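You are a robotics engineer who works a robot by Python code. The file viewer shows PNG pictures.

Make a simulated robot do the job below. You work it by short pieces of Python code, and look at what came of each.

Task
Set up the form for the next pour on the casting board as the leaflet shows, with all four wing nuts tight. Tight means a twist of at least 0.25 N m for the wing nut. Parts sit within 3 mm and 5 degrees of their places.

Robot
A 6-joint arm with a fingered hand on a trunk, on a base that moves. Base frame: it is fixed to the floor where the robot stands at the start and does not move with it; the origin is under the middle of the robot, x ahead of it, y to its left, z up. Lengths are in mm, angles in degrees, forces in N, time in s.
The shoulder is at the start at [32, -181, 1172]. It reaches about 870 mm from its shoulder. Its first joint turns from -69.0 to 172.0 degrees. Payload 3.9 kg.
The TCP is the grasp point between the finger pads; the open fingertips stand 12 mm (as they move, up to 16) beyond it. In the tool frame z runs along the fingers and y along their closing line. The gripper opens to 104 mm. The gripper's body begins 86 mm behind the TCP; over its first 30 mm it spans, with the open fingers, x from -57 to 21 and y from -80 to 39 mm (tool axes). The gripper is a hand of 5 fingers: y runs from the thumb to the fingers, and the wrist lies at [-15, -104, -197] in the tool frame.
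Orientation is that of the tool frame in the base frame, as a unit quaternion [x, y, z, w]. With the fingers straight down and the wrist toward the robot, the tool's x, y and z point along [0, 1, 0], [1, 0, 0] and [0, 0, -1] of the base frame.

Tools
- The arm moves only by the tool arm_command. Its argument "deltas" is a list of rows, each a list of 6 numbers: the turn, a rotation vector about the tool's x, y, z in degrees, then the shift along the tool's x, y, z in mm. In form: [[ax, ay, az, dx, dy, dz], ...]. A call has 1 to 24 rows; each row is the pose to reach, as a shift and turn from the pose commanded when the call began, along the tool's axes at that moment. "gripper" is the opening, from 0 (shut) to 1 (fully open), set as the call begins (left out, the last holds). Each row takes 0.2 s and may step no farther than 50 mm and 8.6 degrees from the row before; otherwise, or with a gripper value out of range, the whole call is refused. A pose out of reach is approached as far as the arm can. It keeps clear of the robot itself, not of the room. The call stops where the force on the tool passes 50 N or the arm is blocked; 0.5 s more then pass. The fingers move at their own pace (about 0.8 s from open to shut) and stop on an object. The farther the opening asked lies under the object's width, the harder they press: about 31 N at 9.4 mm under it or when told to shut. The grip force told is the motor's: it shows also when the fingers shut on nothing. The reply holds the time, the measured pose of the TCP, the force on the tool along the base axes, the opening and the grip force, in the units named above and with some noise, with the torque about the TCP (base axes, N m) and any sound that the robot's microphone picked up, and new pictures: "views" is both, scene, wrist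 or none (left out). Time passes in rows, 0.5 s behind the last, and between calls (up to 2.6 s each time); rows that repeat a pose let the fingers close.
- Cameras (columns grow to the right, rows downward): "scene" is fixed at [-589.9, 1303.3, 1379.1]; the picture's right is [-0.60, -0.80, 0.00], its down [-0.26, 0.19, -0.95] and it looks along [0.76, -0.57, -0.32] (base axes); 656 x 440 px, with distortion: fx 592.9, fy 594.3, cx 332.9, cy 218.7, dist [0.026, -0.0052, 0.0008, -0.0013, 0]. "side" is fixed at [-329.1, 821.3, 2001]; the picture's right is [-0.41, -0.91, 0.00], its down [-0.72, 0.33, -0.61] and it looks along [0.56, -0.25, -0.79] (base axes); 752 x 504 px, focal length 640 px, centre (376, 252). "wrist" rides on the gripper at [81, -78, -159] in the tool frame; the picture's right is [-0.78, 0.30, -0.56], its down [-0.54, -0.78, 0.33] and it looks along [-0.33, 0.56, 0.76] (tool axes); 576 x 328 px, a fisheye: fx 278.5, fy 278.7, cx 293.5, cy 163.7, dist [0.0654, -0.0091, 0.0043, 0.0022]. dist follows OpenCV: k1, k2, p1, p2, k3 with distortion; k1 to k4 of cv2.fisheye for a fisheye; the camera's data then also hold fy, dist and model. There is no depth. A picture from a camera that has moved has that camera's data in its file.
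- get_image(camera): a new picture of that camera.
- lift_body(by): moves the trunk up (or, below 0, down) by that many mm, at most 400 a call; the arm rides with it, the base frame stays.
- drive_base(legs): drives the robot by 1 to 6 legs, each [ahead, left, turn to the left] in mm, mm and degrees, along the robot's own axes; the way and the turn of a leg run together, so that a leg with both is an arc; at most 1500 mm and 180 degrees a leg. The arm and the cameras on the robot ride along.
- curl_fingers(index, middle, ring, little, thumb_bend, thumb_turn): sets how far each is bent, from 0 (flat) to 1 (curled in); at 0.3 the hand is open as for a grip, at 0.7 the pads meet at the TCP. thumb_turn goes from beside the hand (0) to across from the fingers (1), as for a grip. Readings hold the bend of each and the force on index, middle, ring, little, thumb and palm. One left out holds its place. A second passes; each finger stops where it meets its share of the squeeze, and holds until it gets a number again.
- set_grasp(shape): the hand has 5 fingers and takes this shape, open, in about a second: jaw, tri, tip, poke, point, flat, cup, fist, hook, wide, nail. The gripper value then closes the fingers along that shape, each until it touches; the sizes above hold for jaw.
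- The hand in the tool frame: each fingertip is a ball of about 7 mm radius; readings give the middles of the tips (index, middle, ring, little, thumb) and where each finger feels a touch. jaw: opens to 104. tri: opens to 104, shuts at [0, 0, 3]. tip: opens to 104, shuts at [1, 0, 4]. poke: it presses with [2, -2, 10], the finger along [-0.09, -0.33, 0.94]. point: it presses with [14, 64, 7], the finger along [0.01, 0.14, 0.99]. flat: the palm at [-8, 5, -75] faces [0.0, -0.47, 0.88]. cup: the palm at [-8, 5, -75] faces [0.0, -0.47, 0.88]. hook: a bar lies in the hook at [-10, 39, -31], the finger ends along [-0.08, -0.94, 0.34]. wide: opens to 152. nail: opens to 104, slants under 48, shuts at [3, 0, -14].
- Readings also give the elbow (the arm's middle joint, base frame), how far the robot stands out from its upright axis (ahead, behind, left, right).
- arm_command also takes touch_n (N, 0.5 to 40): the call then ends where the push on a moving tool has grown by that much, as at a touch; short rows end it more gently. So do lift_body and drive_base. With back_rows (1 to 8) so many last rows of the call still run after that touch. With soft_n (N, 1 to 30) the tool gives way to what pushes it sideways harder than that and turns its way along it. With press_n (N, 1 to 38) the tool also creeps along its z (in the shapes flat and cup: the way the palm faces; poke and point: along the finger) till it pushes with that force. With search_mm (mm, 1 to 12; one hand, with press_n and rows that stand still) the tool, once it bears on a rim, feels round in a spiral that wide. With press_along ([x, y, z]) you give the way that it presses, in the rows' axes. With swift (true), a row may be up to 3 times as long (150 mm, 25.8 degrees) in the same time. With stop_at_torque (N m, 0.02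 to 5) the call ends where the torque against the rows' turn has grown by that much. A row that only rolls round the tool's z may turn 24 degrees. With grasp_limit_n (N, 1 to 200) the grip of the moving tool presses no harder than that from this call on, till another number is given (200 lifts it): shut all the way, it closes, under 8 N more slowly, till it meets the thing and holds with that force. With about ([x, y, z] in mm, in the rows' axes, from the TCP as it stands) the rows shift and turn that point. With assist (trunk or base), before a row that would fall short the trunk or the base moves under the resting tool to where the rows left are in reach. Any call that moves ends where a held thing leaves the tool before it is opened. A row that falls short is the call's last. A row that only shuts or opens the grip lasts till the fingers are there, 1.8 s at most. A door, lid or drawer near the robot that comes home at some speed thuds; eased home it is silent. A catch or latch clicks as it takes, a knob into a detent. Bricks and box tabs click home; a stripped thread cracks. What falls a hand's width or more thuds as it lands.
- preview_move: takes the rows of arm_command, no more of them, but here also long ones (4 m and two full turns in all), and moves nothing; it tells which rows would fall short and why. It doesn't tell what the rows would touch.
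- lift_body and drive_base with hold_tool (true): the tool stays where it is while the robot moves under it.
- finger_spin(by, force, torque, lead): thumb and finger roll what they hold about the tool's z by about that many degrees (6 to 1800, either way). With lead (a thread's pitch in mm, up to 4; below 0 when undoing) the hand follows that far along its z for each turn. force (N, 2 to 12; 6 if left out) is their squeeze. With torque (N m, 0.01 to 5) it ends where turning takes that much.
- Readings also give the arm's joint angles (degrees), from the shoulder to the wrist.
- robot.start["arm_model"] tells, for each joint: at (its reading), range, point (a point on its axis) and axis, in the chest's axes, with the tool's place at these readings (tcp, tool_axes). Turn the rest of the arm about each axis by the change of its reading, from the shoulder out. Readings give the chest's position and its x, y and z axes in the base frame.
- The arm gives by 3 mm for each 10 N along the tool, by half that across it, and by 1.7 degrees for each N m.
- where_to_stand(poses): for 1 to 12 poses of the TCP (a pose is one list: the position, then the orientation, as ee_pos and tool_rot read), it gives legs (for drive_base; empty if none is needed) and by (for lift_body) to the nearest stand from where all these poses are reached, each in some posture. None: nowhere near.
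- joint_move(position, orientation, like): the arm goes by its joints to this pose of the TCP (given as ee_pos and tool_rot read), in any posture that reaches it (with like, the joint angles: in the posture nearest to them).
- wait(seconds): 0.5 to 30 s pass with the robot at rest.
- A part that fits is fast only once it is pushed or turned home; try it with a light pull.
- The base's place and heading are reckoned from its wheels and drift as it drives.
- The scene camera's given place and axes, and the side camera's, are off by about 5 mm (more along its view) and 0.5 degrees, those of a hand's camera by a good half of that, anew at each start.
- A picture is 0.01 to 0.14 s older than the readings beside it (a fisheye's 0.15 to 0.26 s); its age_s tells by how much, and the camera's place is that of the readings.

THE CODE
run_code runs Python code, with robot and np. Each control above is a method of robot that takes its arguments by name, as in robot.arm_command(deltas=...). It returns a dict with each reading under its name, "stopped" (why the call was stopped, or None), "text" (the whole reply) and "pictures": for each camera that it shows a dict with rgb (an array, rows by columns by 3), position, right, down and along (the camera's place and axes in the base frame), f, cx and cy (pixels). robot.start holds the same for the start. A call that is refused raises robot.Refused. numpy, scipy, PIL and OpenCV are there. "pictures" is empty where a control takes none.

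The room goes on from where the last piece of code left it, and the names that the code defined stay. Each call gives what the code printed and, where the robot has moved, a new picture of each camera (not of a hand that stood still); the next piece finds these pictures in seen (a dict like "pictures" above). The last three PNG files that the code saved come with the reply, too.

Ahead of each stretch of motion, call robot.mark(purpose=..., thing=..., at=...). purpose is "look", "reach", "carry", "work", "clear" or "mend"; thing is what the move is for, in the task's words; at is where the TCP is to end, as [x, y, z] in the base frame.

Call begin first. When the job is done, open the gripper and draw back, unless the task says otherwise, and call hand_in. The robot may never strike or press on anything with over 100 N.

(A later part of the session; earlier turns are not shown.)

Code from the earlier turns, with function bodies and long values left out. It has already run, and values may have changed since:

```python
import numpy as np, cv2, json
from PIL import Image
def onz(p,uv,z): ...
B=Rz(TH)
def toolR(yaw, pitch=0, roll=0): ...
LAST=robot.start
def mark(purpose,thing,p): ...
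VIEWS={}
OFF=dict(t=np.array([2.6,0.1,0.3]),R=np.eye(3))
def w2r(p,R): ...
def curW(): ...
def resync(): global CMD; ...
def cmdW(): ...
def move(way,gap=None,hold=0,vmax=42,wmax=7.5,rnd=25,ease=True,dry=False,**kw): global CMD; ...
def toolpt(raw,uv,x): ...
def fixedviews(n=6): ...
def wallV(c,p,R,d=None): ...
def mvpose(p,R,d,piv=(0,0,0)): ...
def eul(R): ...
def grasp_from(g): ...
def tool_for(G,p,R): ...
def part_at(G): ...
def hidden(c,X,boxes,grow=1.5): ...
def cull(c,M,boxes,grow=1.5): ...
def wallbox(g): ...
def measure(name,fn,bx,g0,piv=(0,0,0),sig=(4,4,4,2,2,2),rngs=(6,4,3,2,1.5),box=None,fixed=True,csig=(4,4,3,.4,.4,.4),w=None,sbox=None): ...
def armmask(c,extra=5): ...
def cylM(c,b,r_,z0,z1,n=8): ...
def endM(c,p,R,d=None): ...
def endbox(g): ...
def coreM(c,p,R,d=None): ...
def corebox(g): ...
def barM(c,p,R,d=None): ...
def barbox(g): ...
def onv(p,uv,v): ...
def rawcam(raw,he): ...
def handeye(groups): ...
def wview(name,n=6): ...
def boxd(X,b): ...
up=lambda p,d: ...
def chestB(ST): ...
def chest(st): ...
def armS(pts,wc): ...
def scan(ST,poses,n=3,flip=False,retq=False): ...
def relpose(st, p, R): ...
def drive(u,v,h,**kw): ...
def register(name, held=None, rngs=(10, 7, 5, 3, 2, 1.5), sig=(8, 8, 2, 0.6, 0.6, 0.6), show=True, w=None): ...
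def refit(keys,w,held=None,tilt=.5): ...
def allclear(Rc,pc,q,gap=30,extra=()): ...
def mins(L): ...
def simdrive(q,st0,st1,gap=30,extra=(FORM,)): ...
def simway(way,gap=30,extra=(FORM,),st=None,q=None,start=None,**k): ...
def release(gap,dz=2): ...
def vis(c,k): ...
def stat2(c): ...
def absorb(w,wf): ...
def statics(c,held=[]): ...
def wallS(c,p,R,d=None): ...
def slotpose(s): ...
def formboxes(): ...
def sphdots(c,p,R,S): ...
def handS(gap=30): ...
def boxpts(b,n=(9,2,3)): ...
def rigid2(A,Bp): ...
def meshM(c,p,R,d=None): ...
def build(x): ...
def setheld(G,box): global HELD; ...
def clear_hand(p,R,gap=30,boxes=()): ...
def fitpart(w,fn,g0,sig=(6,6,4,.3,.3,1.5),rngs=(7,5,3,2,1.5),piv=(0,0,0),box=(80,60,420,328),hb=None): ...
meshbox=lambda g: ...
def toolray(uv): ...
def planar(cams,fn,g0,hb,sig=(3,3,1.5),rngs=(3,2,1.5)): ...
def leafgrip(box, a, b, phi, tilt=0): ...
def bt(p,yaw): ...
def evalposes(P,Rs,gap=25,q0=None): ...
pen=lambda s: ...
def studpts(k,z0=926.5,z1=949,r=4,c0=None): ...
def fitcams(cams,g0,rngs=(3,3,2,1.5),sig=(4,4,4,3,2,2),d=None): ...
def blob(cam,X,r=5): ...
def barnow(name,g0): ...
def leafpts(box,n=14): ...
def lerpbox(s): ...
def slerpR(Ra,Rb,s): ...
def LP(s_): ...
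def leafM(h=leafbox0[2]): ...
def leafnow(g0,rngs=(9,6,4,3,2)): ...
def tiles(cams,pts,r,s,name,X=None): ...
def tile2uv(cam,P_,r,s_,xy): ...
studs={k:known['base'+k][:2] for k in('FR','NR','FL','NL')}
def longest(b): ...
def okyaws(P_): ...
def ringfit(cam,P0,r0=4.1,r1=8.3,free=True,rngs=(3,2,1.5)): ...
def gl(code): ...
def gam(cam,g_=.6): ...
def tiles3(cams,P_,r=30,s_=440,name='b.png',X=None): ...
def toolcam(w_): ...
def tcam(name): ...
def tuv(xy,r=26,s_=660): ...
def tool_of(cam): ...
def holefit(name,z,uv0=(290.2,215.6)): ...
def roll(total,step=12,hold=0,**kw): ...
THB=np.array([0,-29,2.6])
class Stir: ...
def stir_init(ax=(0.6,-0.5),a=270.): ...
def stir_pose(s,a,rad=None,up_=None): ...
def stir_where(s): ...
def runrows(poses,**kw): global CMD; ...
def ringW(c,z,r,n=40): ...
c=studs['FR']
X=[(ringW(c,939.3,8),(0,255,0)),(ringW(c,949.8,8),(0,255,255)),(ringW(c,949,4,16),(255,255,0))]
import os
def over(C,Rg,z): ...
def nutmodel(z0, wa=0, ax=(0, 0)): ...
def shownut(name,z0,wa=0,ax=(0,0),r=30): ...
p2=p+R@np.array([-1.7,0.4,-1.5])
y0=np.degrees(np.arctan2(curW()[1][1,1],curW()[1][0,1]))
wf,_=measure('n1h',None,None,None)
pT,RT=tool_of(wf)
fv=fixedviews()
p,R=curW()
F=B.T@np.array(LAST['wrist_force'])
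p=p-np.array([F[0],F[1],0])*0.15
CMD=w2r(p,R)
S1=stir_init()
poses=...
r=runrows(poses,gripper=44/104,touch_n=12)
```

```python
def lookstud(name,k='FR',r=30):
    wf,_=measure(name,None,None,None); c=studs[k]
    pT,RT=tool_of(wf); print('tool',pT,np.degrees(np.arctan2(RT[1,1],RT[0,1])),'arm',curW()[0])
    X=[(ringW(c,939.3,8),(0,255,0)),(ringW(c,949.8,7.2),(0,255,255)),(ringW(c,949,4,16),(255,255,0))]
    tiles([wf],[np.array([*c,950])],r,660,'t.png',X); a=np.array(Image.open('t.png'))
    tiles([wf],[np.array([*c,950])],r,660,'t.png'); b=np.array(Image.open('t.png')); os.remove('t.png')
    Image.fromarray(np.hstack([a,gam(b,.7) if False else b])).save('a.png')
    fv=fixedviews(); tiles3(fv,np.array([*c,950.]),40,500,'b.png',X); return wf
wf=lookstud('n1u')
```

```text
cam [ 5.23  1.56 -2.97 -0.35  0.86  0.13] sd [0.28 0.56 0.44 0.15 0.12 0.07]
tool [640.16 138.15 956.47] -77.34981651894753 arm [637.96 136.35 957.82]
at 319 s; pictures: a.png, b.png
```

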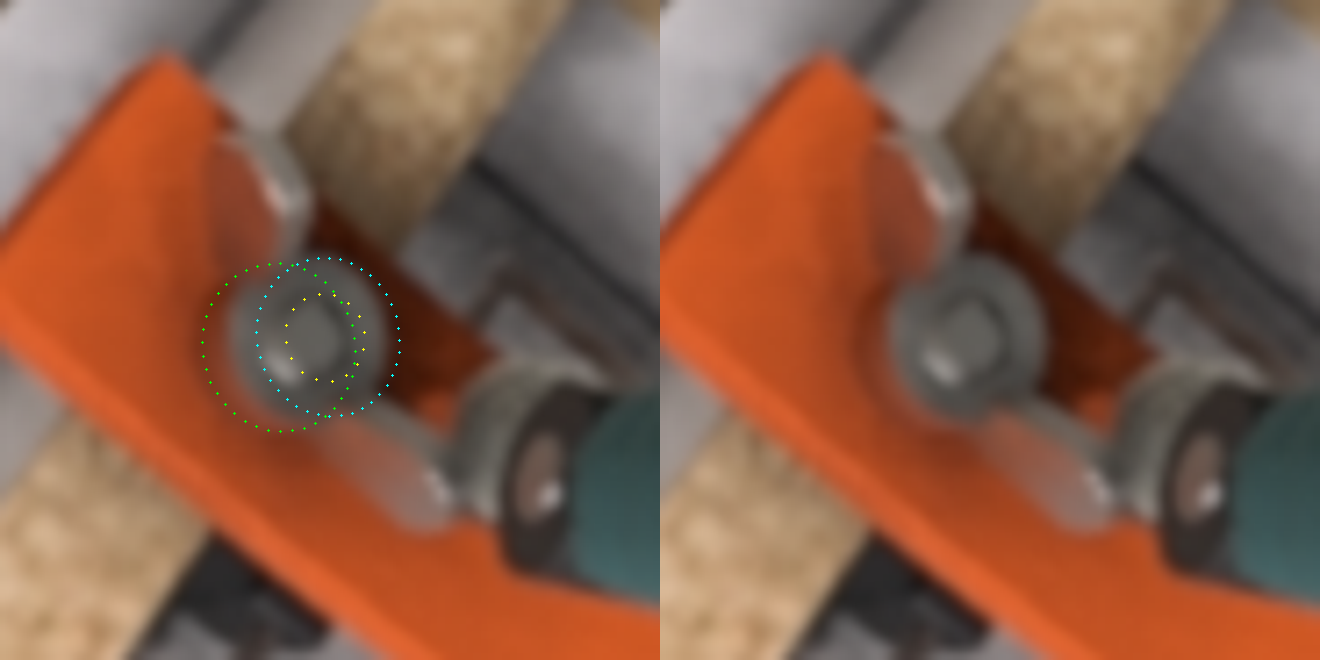

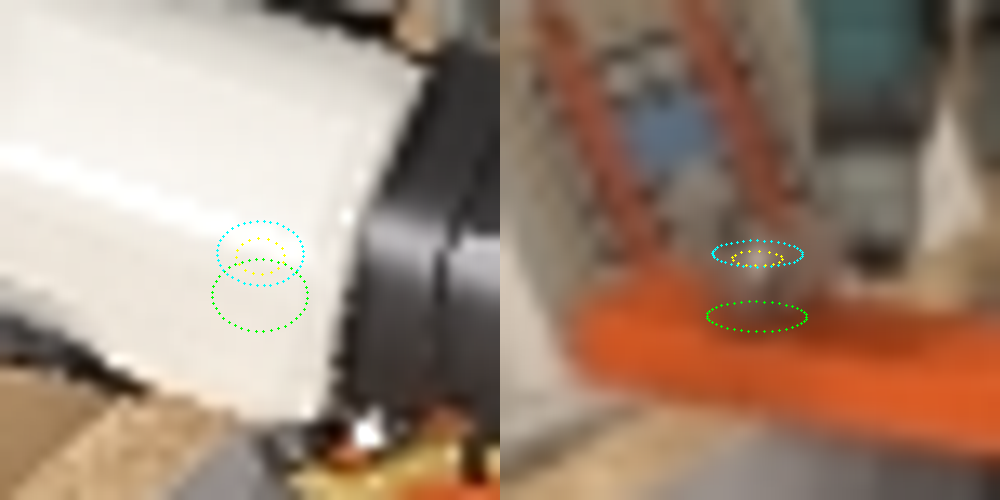

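```python
S1.rad=17.0
poses=[stir_pose(S1,a) for a in np.arange(930,930+30*24,30)]
mark('work','wing nut 1: spin it down its stud',poses[-1][0])
t0=LAST['t']; r=runrows(poses,touch_n=11); print(r['fingertips'],r['touch']); print(stir_where(S1))
```

```text
rows 24 sv 25 margin 19 elbow z 1133 vmin 197 dq 6 q [ 46.  12.  46. -29. -96.  94.]
t 323.0 stop stopped in row 11: the force on the tool changed by as much as was asked; the commanded pose now lies on the row's line, as far along as the tool got | tcp [668.4 152.8 959.2] yaw -76.6 z [0.02, 0.014, -1.0] F [ 9.3  4.5 -0.6] M [-0.01 -0.09 -0.27] gap 42.0 gf 0.2 ff [0.1, 0.0, 0.0, 0.0, 9.9, 0.0]
   > touch: [-, -, -, -, [-2.4, -30.0, 5.5]]
   > joints allow a turn about the tool's z of: [10.0, -150.0]
   > stopped in row 11: the force on the tool changed by as much as was asked; the commanded pose now lies on the row's line, as far along as the tool got
[[9.0, 29.1, 4.0], [-8.5, 28.8, 4.3], [-25.6, -7.0, -54.0], [-36.0, -7.8, -62.2], [2.2, -26.3, 2.9]] [None, None, None, None, [-2.4, -30.0, 5.5]]
(np.float64(71.61828095422398), np.float64(13.683542607715843), np.float64(11.50093018341447))
at 323 s; pictures: scene, wrist, side
```

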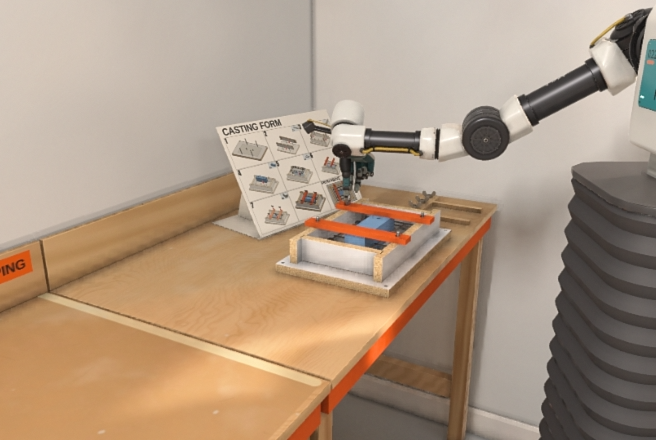

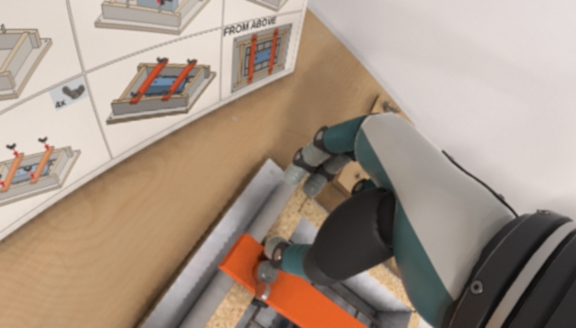

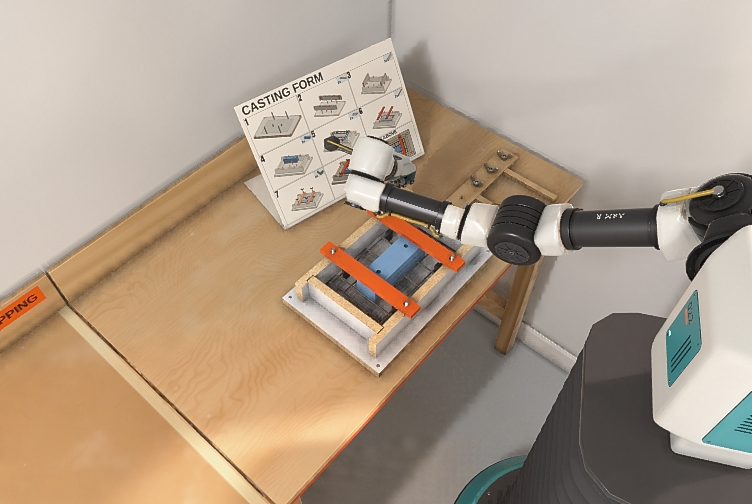

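```python
wf=lookstud('n1v')
```

```text
cam [ 2.75 -0.98 -4.69 -0.17  0.58  0.22] sd [0.59 0.76 0.79 0.24 0.14 0.09]
tool [662.19 129.39 956.71] -78.07869629755652 arm [662.76 129.49 959.54]
at 323 s; pictures: a.png, b.png
```

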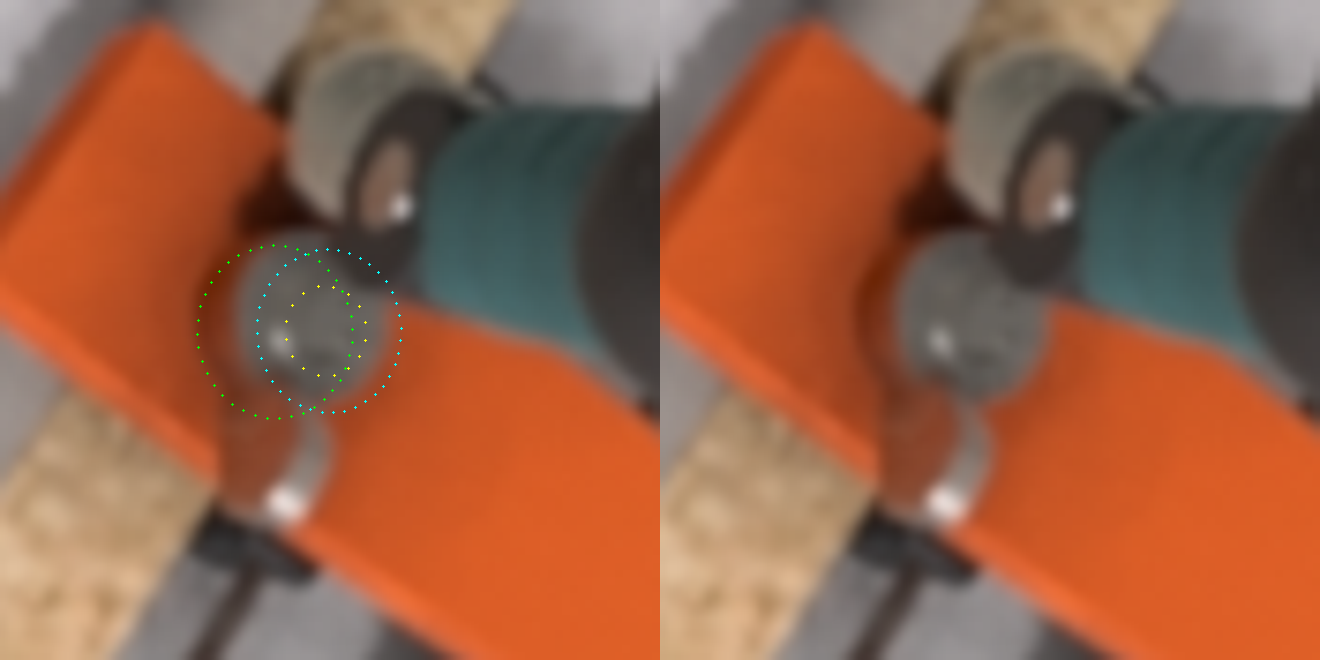

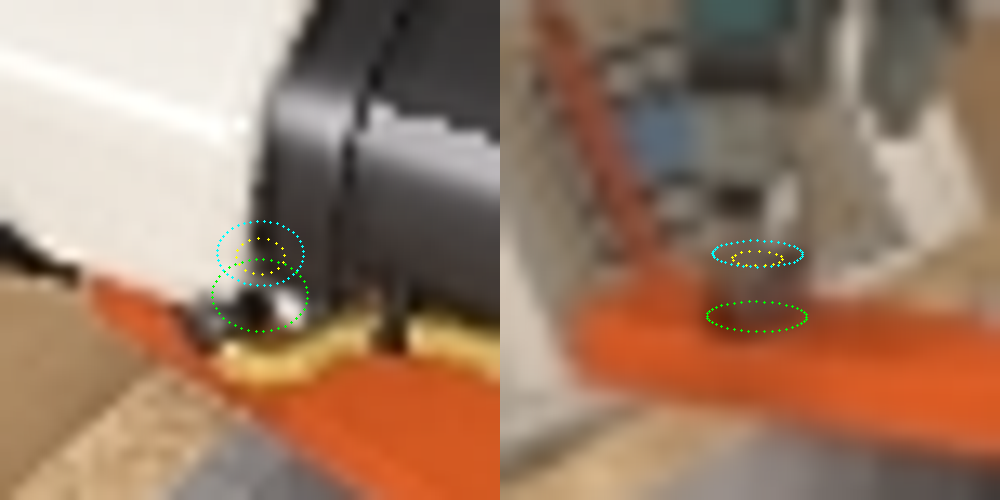

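```python
def wingang(wf,k,hub,ear,r=30,zh=948.5,s_=660):
    Pc=np.array([*studs[k],950.]); H=onz(wf,tile2uv(wf,Pc,r,s_,hub),zh); print('hub',H.round(1))
    for xy,z in ear:
        P_=onz(wf,tile2uv(wf,Pc,r,s_,xy),z); d=P_[:2]-H[:2]; print(xy,z,'rho %.1f ang %.1f'%(np.hypot(*d),np.degrees(np.arctan2(d[1],d[0]))))
wingang(wf,'FR',(312,320),[((285,500),957),((285,500),959),((315,450),959.5),((315,450),961),((305,405),955)])
```

```text
hub [652.9 169.8 948.5]
(285, 500) 957 rho 16.7 ang 99.0
(285, 500) 959 rho 17.0 ang 95.6
(315, 450) 959.5 rho 12.3 ang 97.0
(315, 450) 961 rho 12.6 ang 93.6
(305, 405) 955 rho 8.4 ang 94.6
at 323 s; pictures: none, as the robot has not moved
```

```python
def unload():
    global CMD
    p,R=curW(); F=B.T@np.array(LAST['wrist_force']); y=np.degrees(np.arctan2(R[1,1],R[0,1])); return p,R,F
p,R=cmdW(); Rg=toolR(7); C=np.array([648.8,169.0,0])
way=[(p+R@np.array([4,1.5,0])+[0,0,3],R),(p+R@np.array([4,0,0])+[0,0,16],toolR(-70)),(over(C,Rg,979),toolR(-8)),(over(C,Rg,972),Rg),(over(C,Rg,956),Rg)]
mark('reach','wing nut 1: regrip for the final twist',over(C,Rg,949))
move(way,gap=36,vmax=14,rnd=4)
r=move([(over(C,Rg,948.8),Rg)],vmax=2.5,ease=False,touch_n=2.5); print(r['touch'])
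wf,_=measure('n1g',None,None,None)
pT,RT=tool_of(wf); print('tool',pT,np.degrees(np.arctan2(RT[1,1],RT[0,1])),RT[:,2]); print(curW()[0],cmdW()[0]); print('stud in tool',RT.T@(np.array([*c,948.8])-pT))
shownut('n1g',1.5,0,(0.5,-0.3))
```

```text
rows 14 sv 50 margin 24 elbow z 1078 vmin 103 dq 8 q [ 27.  23.  80.  11. -72.  17.]
t 326.3 stop None | tcp [648.4 188.9 954. ] yaw 8.7 z [-0.01, -0.007, -1.0] F [0.2 0.1 0.4] M [ 0.    0.   -0.01] gap 36.6 gf 0.2 ff [0.0, 0.0, 0.0, 0.0, 0.0, 0.0]
   > joints allow a turn about the tool's z of: [90.0, -80.0]
rows 3 sv 102 margin 44 elbow z 1077 vmin 105 dq 2 q [ 27.  22.  78.  10. -71.  16.]
t 327.4 stop None | tcp [647.7 190.2 947.7] yaw 8.5 z [-0.008, -0.009, -1.0] F [ 1.  -0.6  0.3] M [ 0.   -0.02  0.02] gap 36.6 gf 0.1 ff [0.0, 0.2, 0.0, 0.0, 0.0, 0.0]
   > joints allow a turn about the tool's z of: [100.0, -80.0]
Traceback (most recent call last):
  File "code207", line 8, in <module>
    r=move([(over(C,Rg,948.8),Rg)],vmax=2.5,ease=False,touch_n=2.5); print(r['touch'])
                                                                           ~^^^^^^^^^
KeyError: 'touch'
at 327 s; pictures: scene, wrist, side
```

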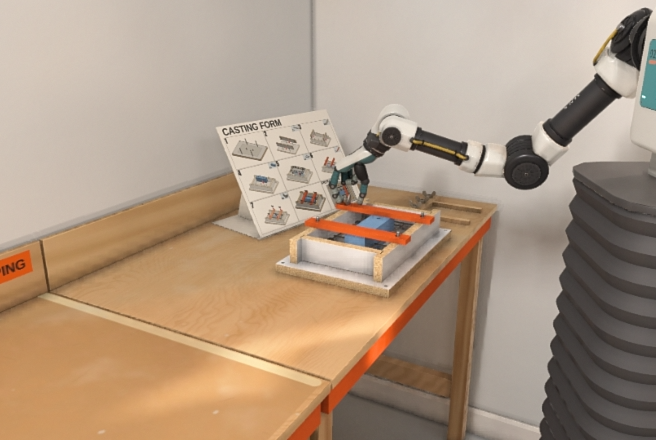

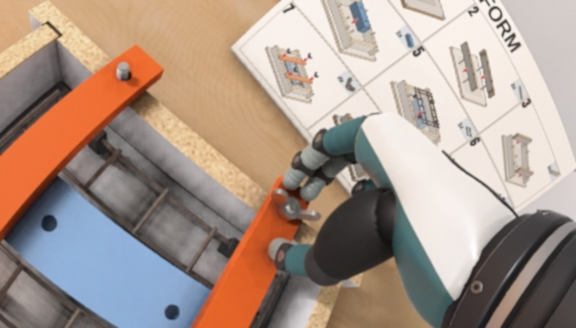

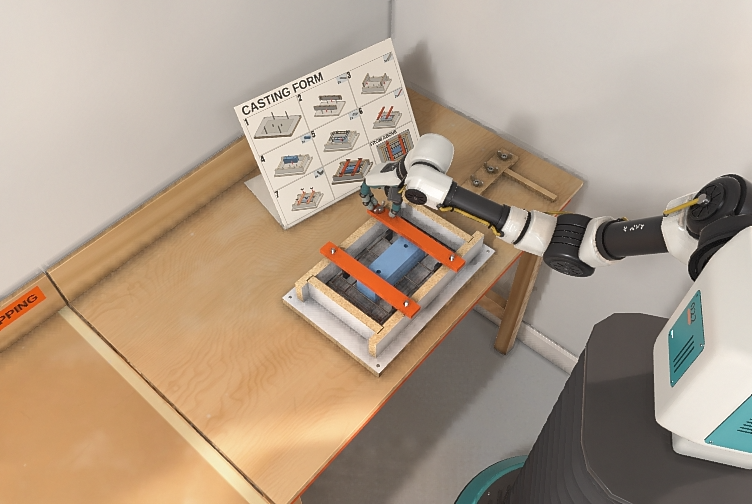

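```python
resync()
wf,_=measure('n1g',None,None,None)
pT,RT=tool_of(wf); print('tool',pT,np.degrees(np.arctan2(RT[1,1],RT[0,1])),RT[:,2]); print(curW()[0],cmdW()[0]); sT=RT.T@(np.array([*c,948.8])-pT); print('stud in tool',sT)
shownut('n1g',sT[2],0,sT[:2])
```

```text
cam [ 3.76  1.68  1.55 -0.58  0.21  0.18] sd [0.37 0.23 0.14 0.08 0.09 0.04]
tool [645.54 168.3  950.3 ] 6.982716950611793 [-0.01 -0.01 -1.  ]
[642.78 167.25 948.  ] [642.78 167.25 948.  ]
stud in tool [0.99 6.05 1.41]
at 327 s; pictures: a.png
```

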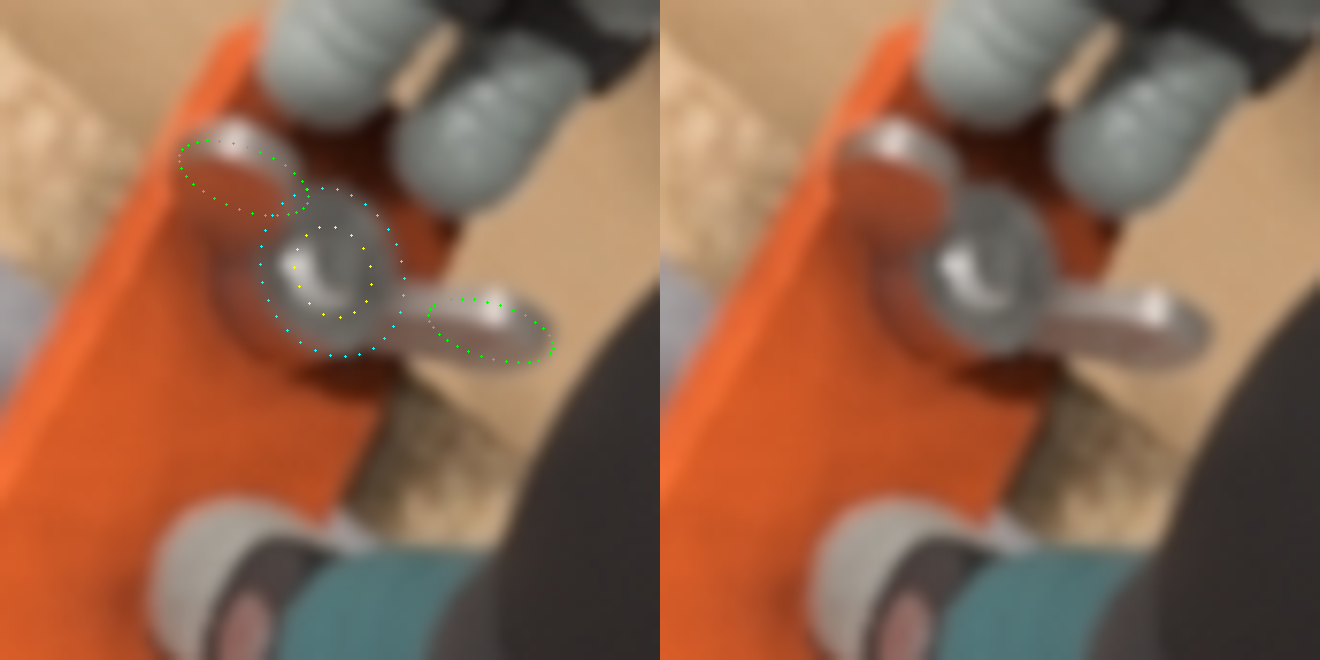

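```python
p,R=cmdW(); p2=p+R@np.array([0.5,6.4,-0.4])
mark('work','wing nut 1: tighten',p2)
r=runrows([(p*.4+p2*.6,R),(p2,R)])
r=runrows([(p2,R)]*6,gripper=0,grasp_limit_n=200); print(r['fingertips'],r.get('touch'),r['moment'])
def yawnow(): R=curW()[1]; return np.degrees(np.arctan2(R[1,1],R[0,1]))
y0=yawnow()
r=roll(84,step=3.5,hold=0,stop_at_torque=0.33); print(r['fingertips'],r.get('touch'),r['moment'])
print('turned',y0-yawnow())
```

```text
rows 2 sv 102 margin 44 elbow z 1077 vmin 105 dq 2 q [ 28.  22.  78.  10. -71.  16.]
t 328.2 stop None | tcp [653.6 191.8 947.8] yaw 8.5 z [-0.01, -0.01, -1.0] F [ 0.8 -0.  -0.2] M [ 0.   -0.02  0.  ] gap 36.6 gf 0.1 ff [0.0, 0.0, 0.0, 0.0, 0.0, 0.1]
   > joints allow a turn about the tool's z of: [90.0, -70.0]
rows 6 sv 102 margin 44 elbow z 1078 vmin 107 dq 0 q [ 27.  22.  78.  10. -71.  16.]
t 330.9 stop None | tcp [657.1 190.2 953.1] yaw 8.6 z [-0.004, -0.005, -1.0] F [ 1.3 -1.6  5.6] M [0.06 0.06 0.02] gap 1.3 gf 31.5 ff [14.4, 10.8, 0.1, 0.0, 30.3, 0.0]
   > mean force: [0.49, -0.03, 1.76]
   > touch: [[7.4, 2.7, 8.5], [-9.6, -0.7, 3.6], -, -, [2.1, -9.8, 10.0]]
   > joints allow a turn about the tool's z of: [90.0, -70.0]
[[10.2, 2.7, 1.8], [-8.7, 2.4, 3.1], [-25.2, -7.0, -64.0], [-35.5, -7.4, -69.1], [-0.5, -5.4, 0.6]] [[7.4, 2.7, 8.5], [-9.6, -0.7, 3.6], None, None, [2.1, -9.8, 10.0]] [0.03, 0.08, 0.02]
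rows 24 sv 45 margin 23 elbow z 1076 vmin 112 dq 4 q [ 52.   8.  33. -32. -92.  98.]
t 337.0 stop None | tcp [659.8 188.6 951.3] yaw -75.3 z [-0.005, -0.01, -1.0] F [11.3 -3.3  3.2] M [-0.1  -0.07  0.14] gap 0.1 gf 31.2 ff [11.2, 25.3, 0.0, 0.1, 25.3, 0.0]
   > touch: [[2.2, -2.3, 8.2], [-10.2, 5.9, 5.8], -, -, [-12.9, -5.0, 4.9]]
   > joints allow a turn about the tool's z of: [10.0, -160.0]
[[5.1, -2.9, 0.0], [-7.4, 7.3, 6.0], [-24.7, -4.8, -66.5], [-37.3, -6.4, -71.6], [-13.1, -2.4, -1.2]] [[2.2, -2.3, 8.2], [-10.2, 5.9, 5.8], None, None, [-12.9, -5.0, 4.9]] [-0.06, -0.1, 0.14]
turned 83.91247239264067
at 337 s; pictures: scene, wrist, side
```

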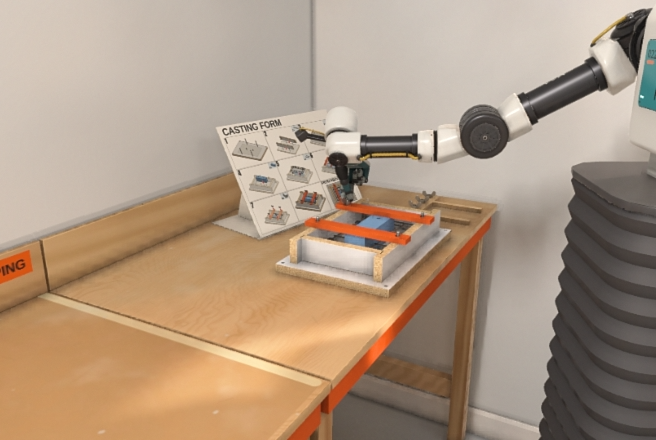

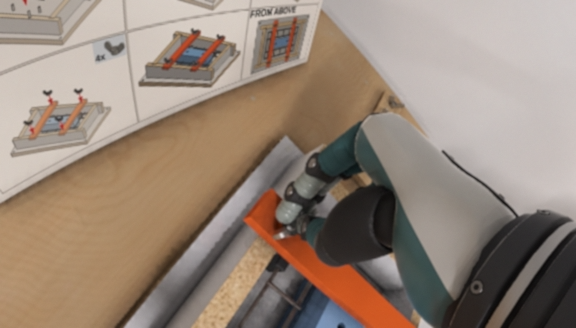

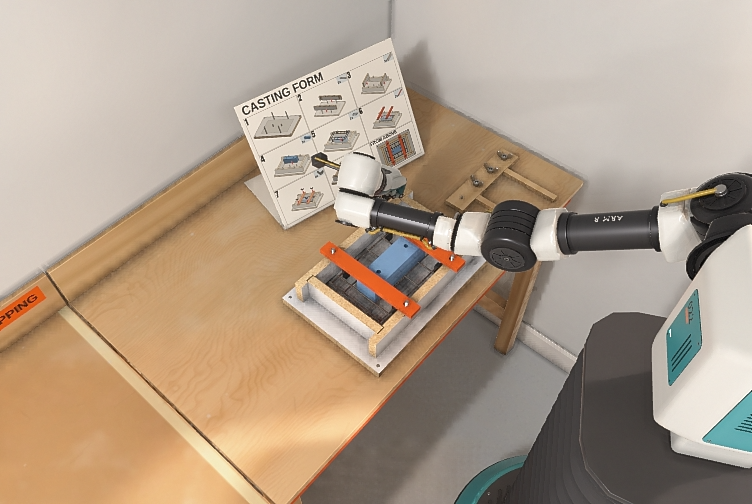

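```python
wf=lookstud('n1w',r=40); print(LAST['text'])
```

```text
cam [ 0.95  2.66 -2.35  0.6   0.49 -0.6 ] sd [0.32 0.46 0.45 0.12 0.09 0.06]
tool [656.93 166.49 949.99] -75.6903006500921 arm [654.92 165.45 951.61]
t: 337.0
ee_pos: [519.1, 448.9, 951.3]
tool_rot: [0.941, 0.339, -0.002, 0.005]
wrist_force: [11.6, 1.8, 3.2]
moment: [-0.06, -0.1, 0.14]
finger_gap: 0.1
grasp_force: 31.2
shape: tri
bend: [0.73, 0.68, 1.0, 1.0, 0.7, 1.0]
finger forces: [11.2, 25.3, 0.0, 0.1, 25.3, 0.0]
fingertips: [[5.1, -2.9, 0.0], [-7.4, 7.3, 6.0], [-24.7, -4.8, -66.5], [-37.3, -6.4, -71.6], [-13.1, -2.4, -1.2]]
touch: [[2.2, -2.3, 8.2], [-10.2, 5.9, 5.8], -, -, [-12.9, -5.0, 4.9]]
joint angles: [52.1, 8.9, 0.0, 34.7, -31.9, -92.0, 97.1]
elbow: [189.0, 336.9, 1160.5]
joints allow a turn about the tool's z of: [10.0, -160.0]
trunk travel left (down, up): [-439.0, 18.0]
robot x, y, heading: [-167.3, 242.8, 53.9]
stands out: [629.0, 326.0, 284.0, 477.0]
chest position: [-179.3, 221.4, 1336.6]
chest axes: [[0.5911, 0.8066, -0.0044], [-0.8066, 0.5911, 0.004], [0.0058, 0.0012, 1.0]]
at 337 s; pictures: a.png, b.png
```

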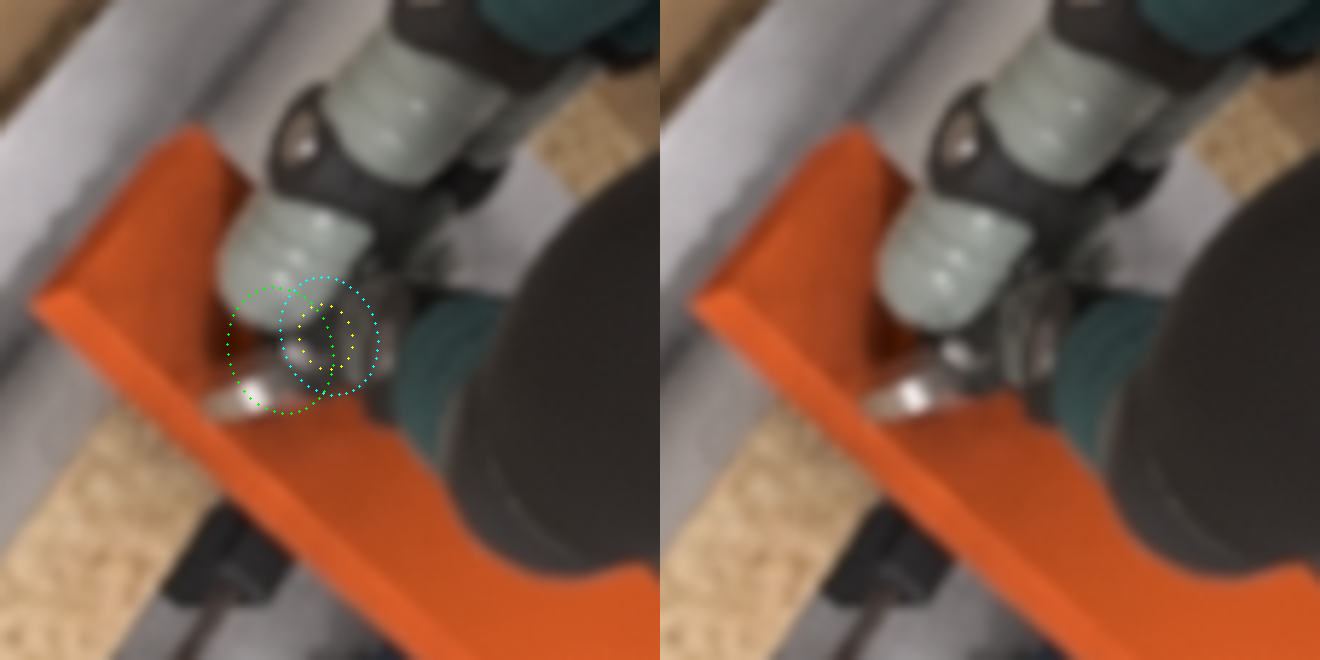

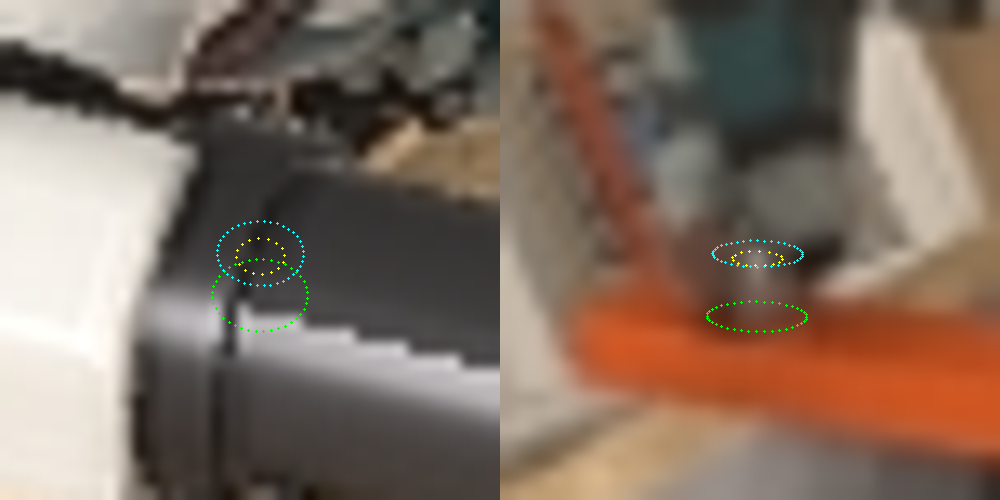

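```python
p,R=cmdW()
mark('mend','wing nut 1: let go to push its wing with the thumb pad',p+[0,0,7])
r=runrows([(p,R),(p,R),(p+[0,0,3.5],R),(p+[0,0,7],R),(p+[0,0,7],R)],gripper=44/104); resync(); print(r['fingertips'])
wf=lookstud('n1x',r=30)
```

```text
rows 5 sv 45 margin 22 elbow z 1160 vmin 225 dq 1 q [ 52.   9.  35. -32. -93.  97.]
t 340.7 stop None | tcp [655.3 192.1 953.8] yaw -75.4 z [-0.009, -0.011, -1.0] F [-0.2 -0.2 -0.1] M [-0.    0.01 -0.04] gap 44.1 gf 0.0 ff [0.1, 0.0, 0.0, 0.1, 0.1, 0.1]
   > joints allow a turn about the tool's z of: [10.0, -160.0]
[[8.9, 29.6, 4.2], [-9.1, 30.0, 3.9], [-24.9, -7.5, -55.8], [-37.1, -8.0, -60.9], [0.6, -29.2, 2.7]]
cam [ 6.66  0.52 -2.67 -0.44  0.76  0.18] sd [0.38 0.59 0.39 0.12 0.12 0.06]
tool [653.31 170.86 954.47] -77.16542678032124 arm [650.41 168.99 954.11]
at 341 s; pictures: scene, wrist, side, a.png, b.png
```

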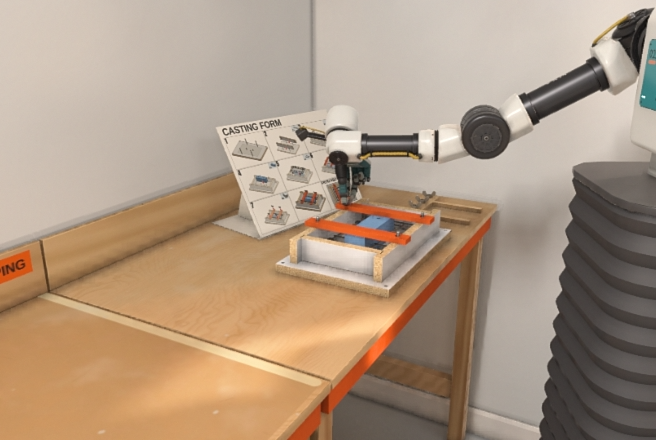

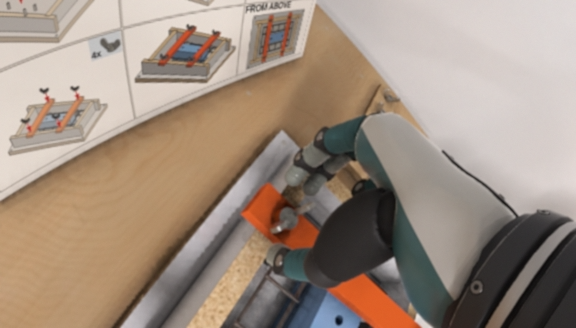

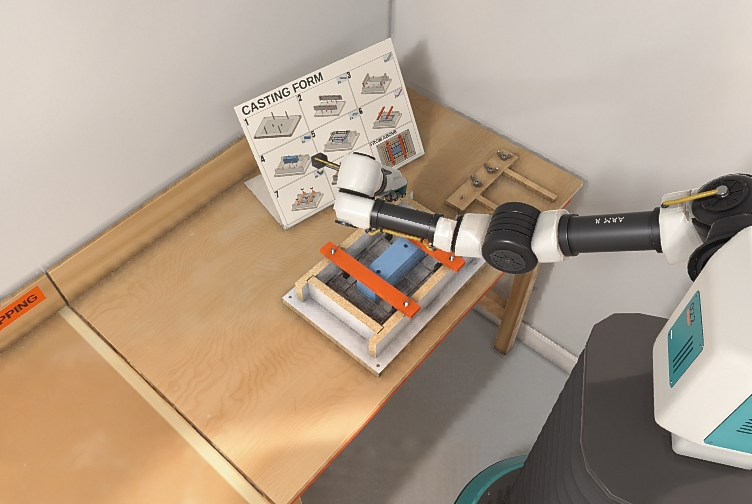

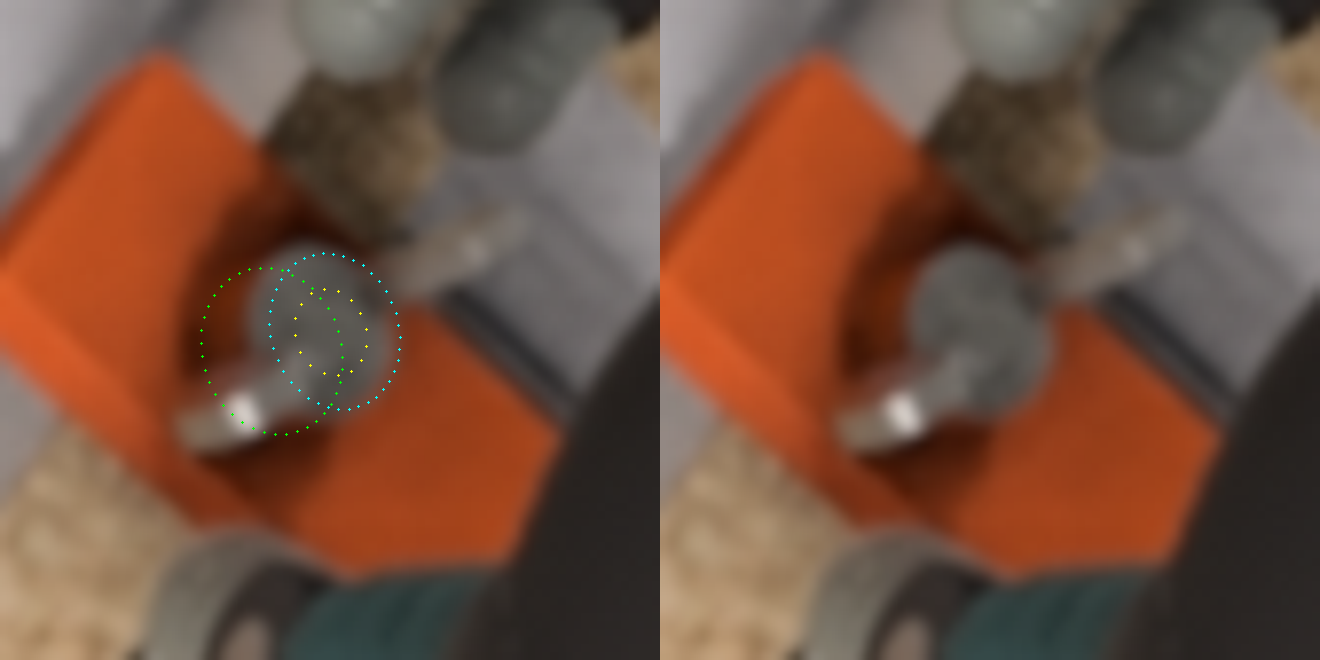

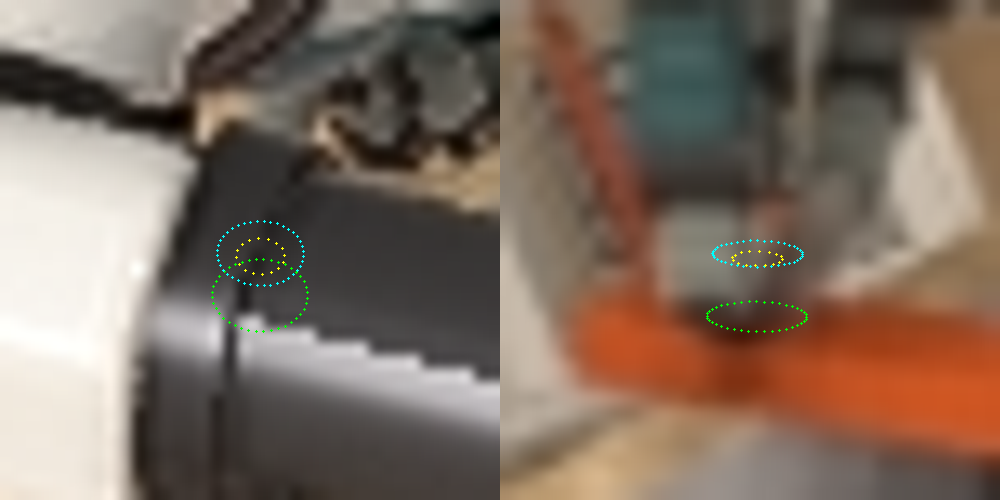

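```python
wingang(wf,'FR',(320,330),[((243,415),958),((180,437),955),((475,248),958),((520,212),955)])
pT,RT=tool_of(wf); pA,RA=curW()
H=onz(wf,tile2uv(wf,np.array([*c,950.]),30,660,(320,330)),948.5); hT=RT.T@(H-pT); print('hub in tool',hT,'in arm frame',pA+RA@hT)
shownut('n1x',hT[2],-77.2+90-68,hT[:2],r=34)
```

```text
hub [652.3 170.3 948.5]
(243, 415) 958 rho 17.8 ang 71.1
(180, 437) 955 rho 22.3 ang 68.3
(475, 248) 958 rho 12.9 ang -112.1
(520, 212) 955 rho 22.5 ang -112.2
hub in tool [-1.01  0.24  6.  ] in arm frame [649.43 168.45 948.13]
at 341 s; pictures: a.png
```

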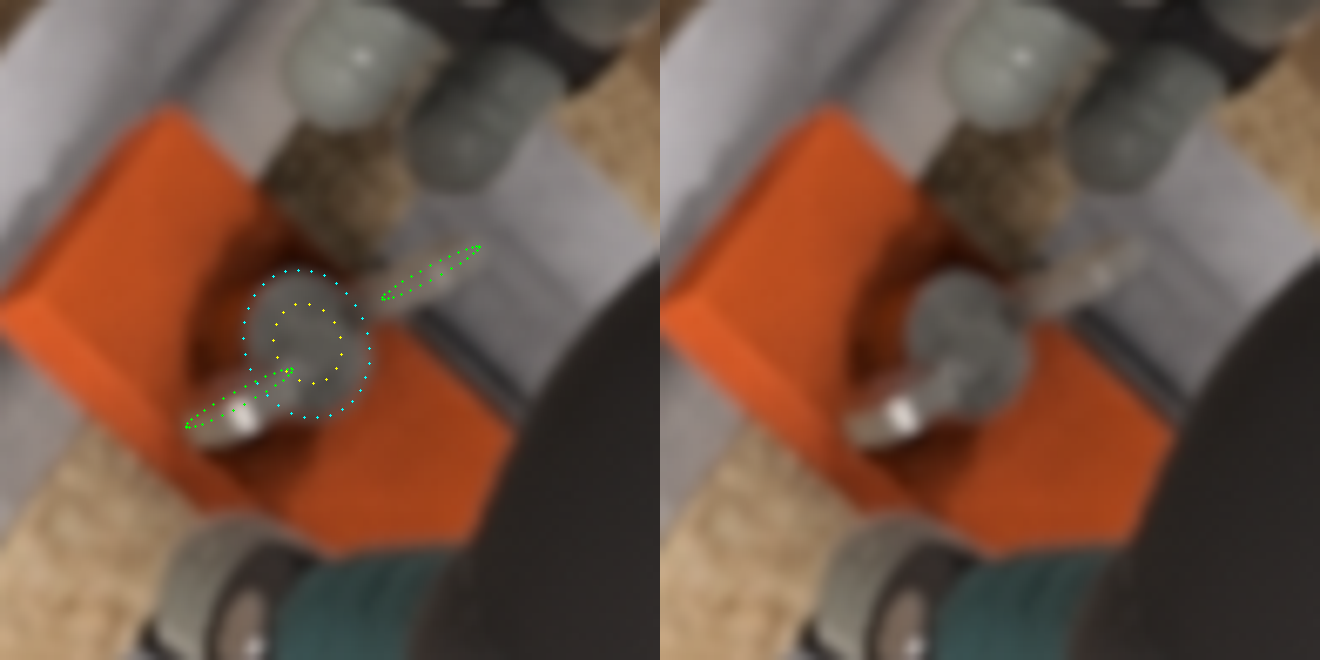

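```python
def e_(a): return np.array([np.cos(np.radians(a)),np.sin(np.radians(a)),0])
def ballpose(b,yaw,z): R=toolR(yaw); q_=b-R@np.array([THB[0],THB[1],0]); q_[2]=z; return q_,R
def pushpath(C,phi,yaw,z,rc=16,k=0.65,dpn=2.2,F0=10,Fm=28,pre=3,step=1.8,Fs=0):
    C=np.array([C[0],C[1],0.]); L=[]
    for F in np.linspace(Fs-pre/k,Fm,300):
        f=phi-max(0,F-F0)*dpn; L.append(C+rc*e_(f)+(-9+k*F)*e_(f-90))
    L=np.array(L); s=np.concatenate([[0],np.cumsum(np.linalg.norm(np.diff(L,axis=0),axis=1))]); tt=np.arange(0,s[-1],step)
    return [ballpose(np.array([np.interp(t,s,L[:,j]) for j in range(3)]),yaw,z) for t in tt]
def torque(C,r=None):
    r=r or LAST; p,R=curW(); F=OFF['R']@B.T@np.array(r.get('mean force',r['wrist_force'])); M=B.T@np.array(r['moment']); d=p[:2]-np.array(C[:2])
    th=p+R@np.array(r['fingertips'][4]); dt=th[:2]-np.array(C[:2])
    print('F',F.round(1),'torque by sensor %.3f'%(M[2]+(d[0]*F[1]-d[1]*F[0])/1000),'by thumb lever %.3f'%((dt[0]*F[1]-dt[1]*F[0])/1000),'thumb rho %.1f ang %.1f z %.1f'%(np.hypot(*dt),np.degrees(np.arctan2(dt[1],dt[0])),th[2]),'thumb in tool',r['fingertips'][4])
C=np.array([649.2,168.6]); pp=pushpath(C,69,-36,956.5); print(len(pp))
mark('work','wing nut 1: tighten by its wing',pp[-6][0])
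p,R=cmdW(); b0=p+R@THB; b1=pp[0][0]+pp[0][1]@THB
way=[ballpose(b0*.55+b1*.45,-55,956.5),pp[0]]
move(way,vmax=10,rnd=3)
r=runrows(pp[1:25],touch_n=21); torque(C)
```

```text
19
rows 7 sv 52 margin 24 elbow z 1102 vmin 181 dq 7 q [ 39.  13.  60. -21. -79.  58.]
t 342.5 stop None | tcp [672.1 193.8 957.5] yaw -34.9 z [-0.001, 0.01, -1.0] F [-0.2 -0.1  0. ] M [0.   0.01 0.03] gap 44.1 gf 0.1 ff [0.1, 0.0, 0.0, 0.0, 0.1, 0.0]
   > joints allow a turn about the tool's z of: [40.0, -110.0]
rows 18 sv 74 margin 36 elbow z 1104 vmin 177 dq 2 q [ 43.  15.  52. -20. -74.  57.]
t 346.4 stop stopped in row 17: the force on the tool changed by as much as was asked; the commanded pose now lies on the row's line, as far along as the tool got | tcp [682.8 190.1 956.1] yaw -34.4 z [-0.021, 0.023, -1.0] F [-19.2  10.6   2.6] M [0.06 0.1  0.06] gap 42.5 gf 0.1 ff [0.1, 0.0, 0.0, 0.1, 20.5, 0.1]
   > touch: [-, -, -, -, [0.4, -26.7, 3.2]]
   > joints allow a turn about the tool's z of: [30.0, -100.0]
   > stopped in row 17: the force on the tool changed by as much as was asked; the commanded pose now lies on the row's line, as far along as the tool got
F [-19.   10.9   2.6] torque by sensor 0.334 by thumb lever 0.368 thumb rho 17.5 ang 77.3 z 954.1 thumb in tool [1.2, -31.3, 3.3]
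at 346 s; pictures: scene, wrist, side
```

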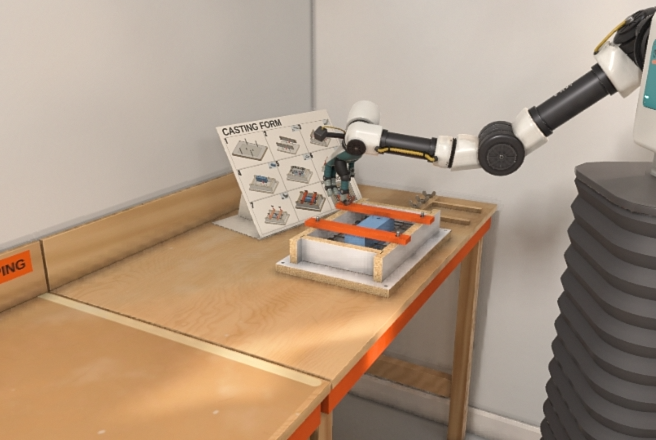

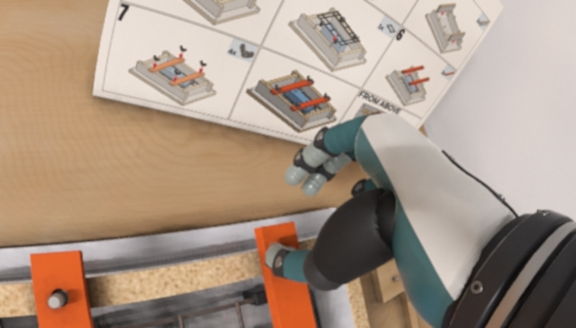

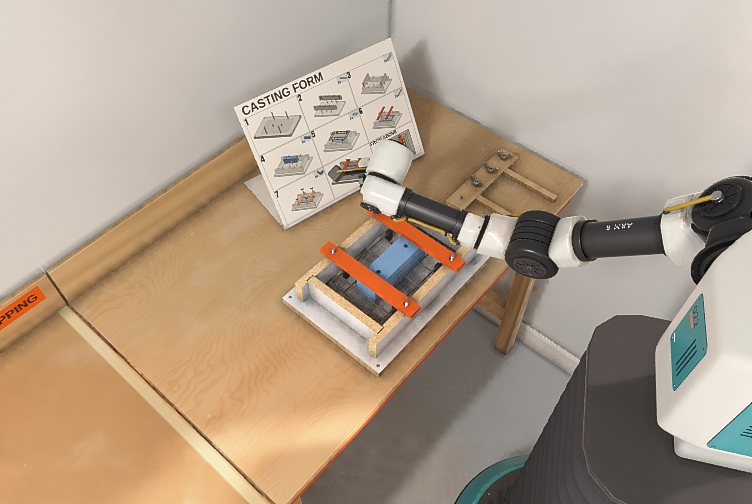

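```python
p,R=cmdW(); d=e_(-42)
r=runrows([(p+d*1.5,R),(p+d*3,R),(p+d*3,R),(p+d*3,R),(p+d*3,R)]); resync(); torque(C)
wf=lookstud('n1y',r=36)
```

```text
rows 5 sv 76 margin 37 elbow z 1119 vmin 181 dq 1 q [ 42.  14.  54. -18. -76.  57.]
t 347.8 stop None | tcp [685.4 189.2 955.7] yaw -34.5 z [-0.021, 0.025, -0.999] F [-16.7   9.8   3.8] M [0.06 0.15 0.01] gap 43.7 gf 0.0 ff [0.0, 0.0, 0.0, 0.0, 20.0, 0.0]
   > mean force: [-21.24, 2.0, 4.31]
   > touch: [-, -, -, -, [-1.0, -29.1, 3.4]]
   > joints allow a turn about the tool's z of: [30.0, -100.0]
F [-18.2  11.1   4.3] torque by sensor 0.302 by thumb lever 0.341 thumb rho 17.2 ang 80.0 z 953.4 thumb in tool [-0.3, -34.5, 3.7]
cam [-2.39  1.62  0.98  0.45  0.34  0.7 ] sd [0.39 0.61 0.35 0.1  0.16 0.07]
tool [679.8  167.36 959.03] -36.03873595298483 arm [680.45 165.59 956.03]
at 348 s; pictures: scene, wrist, side, a.png, b.png
```

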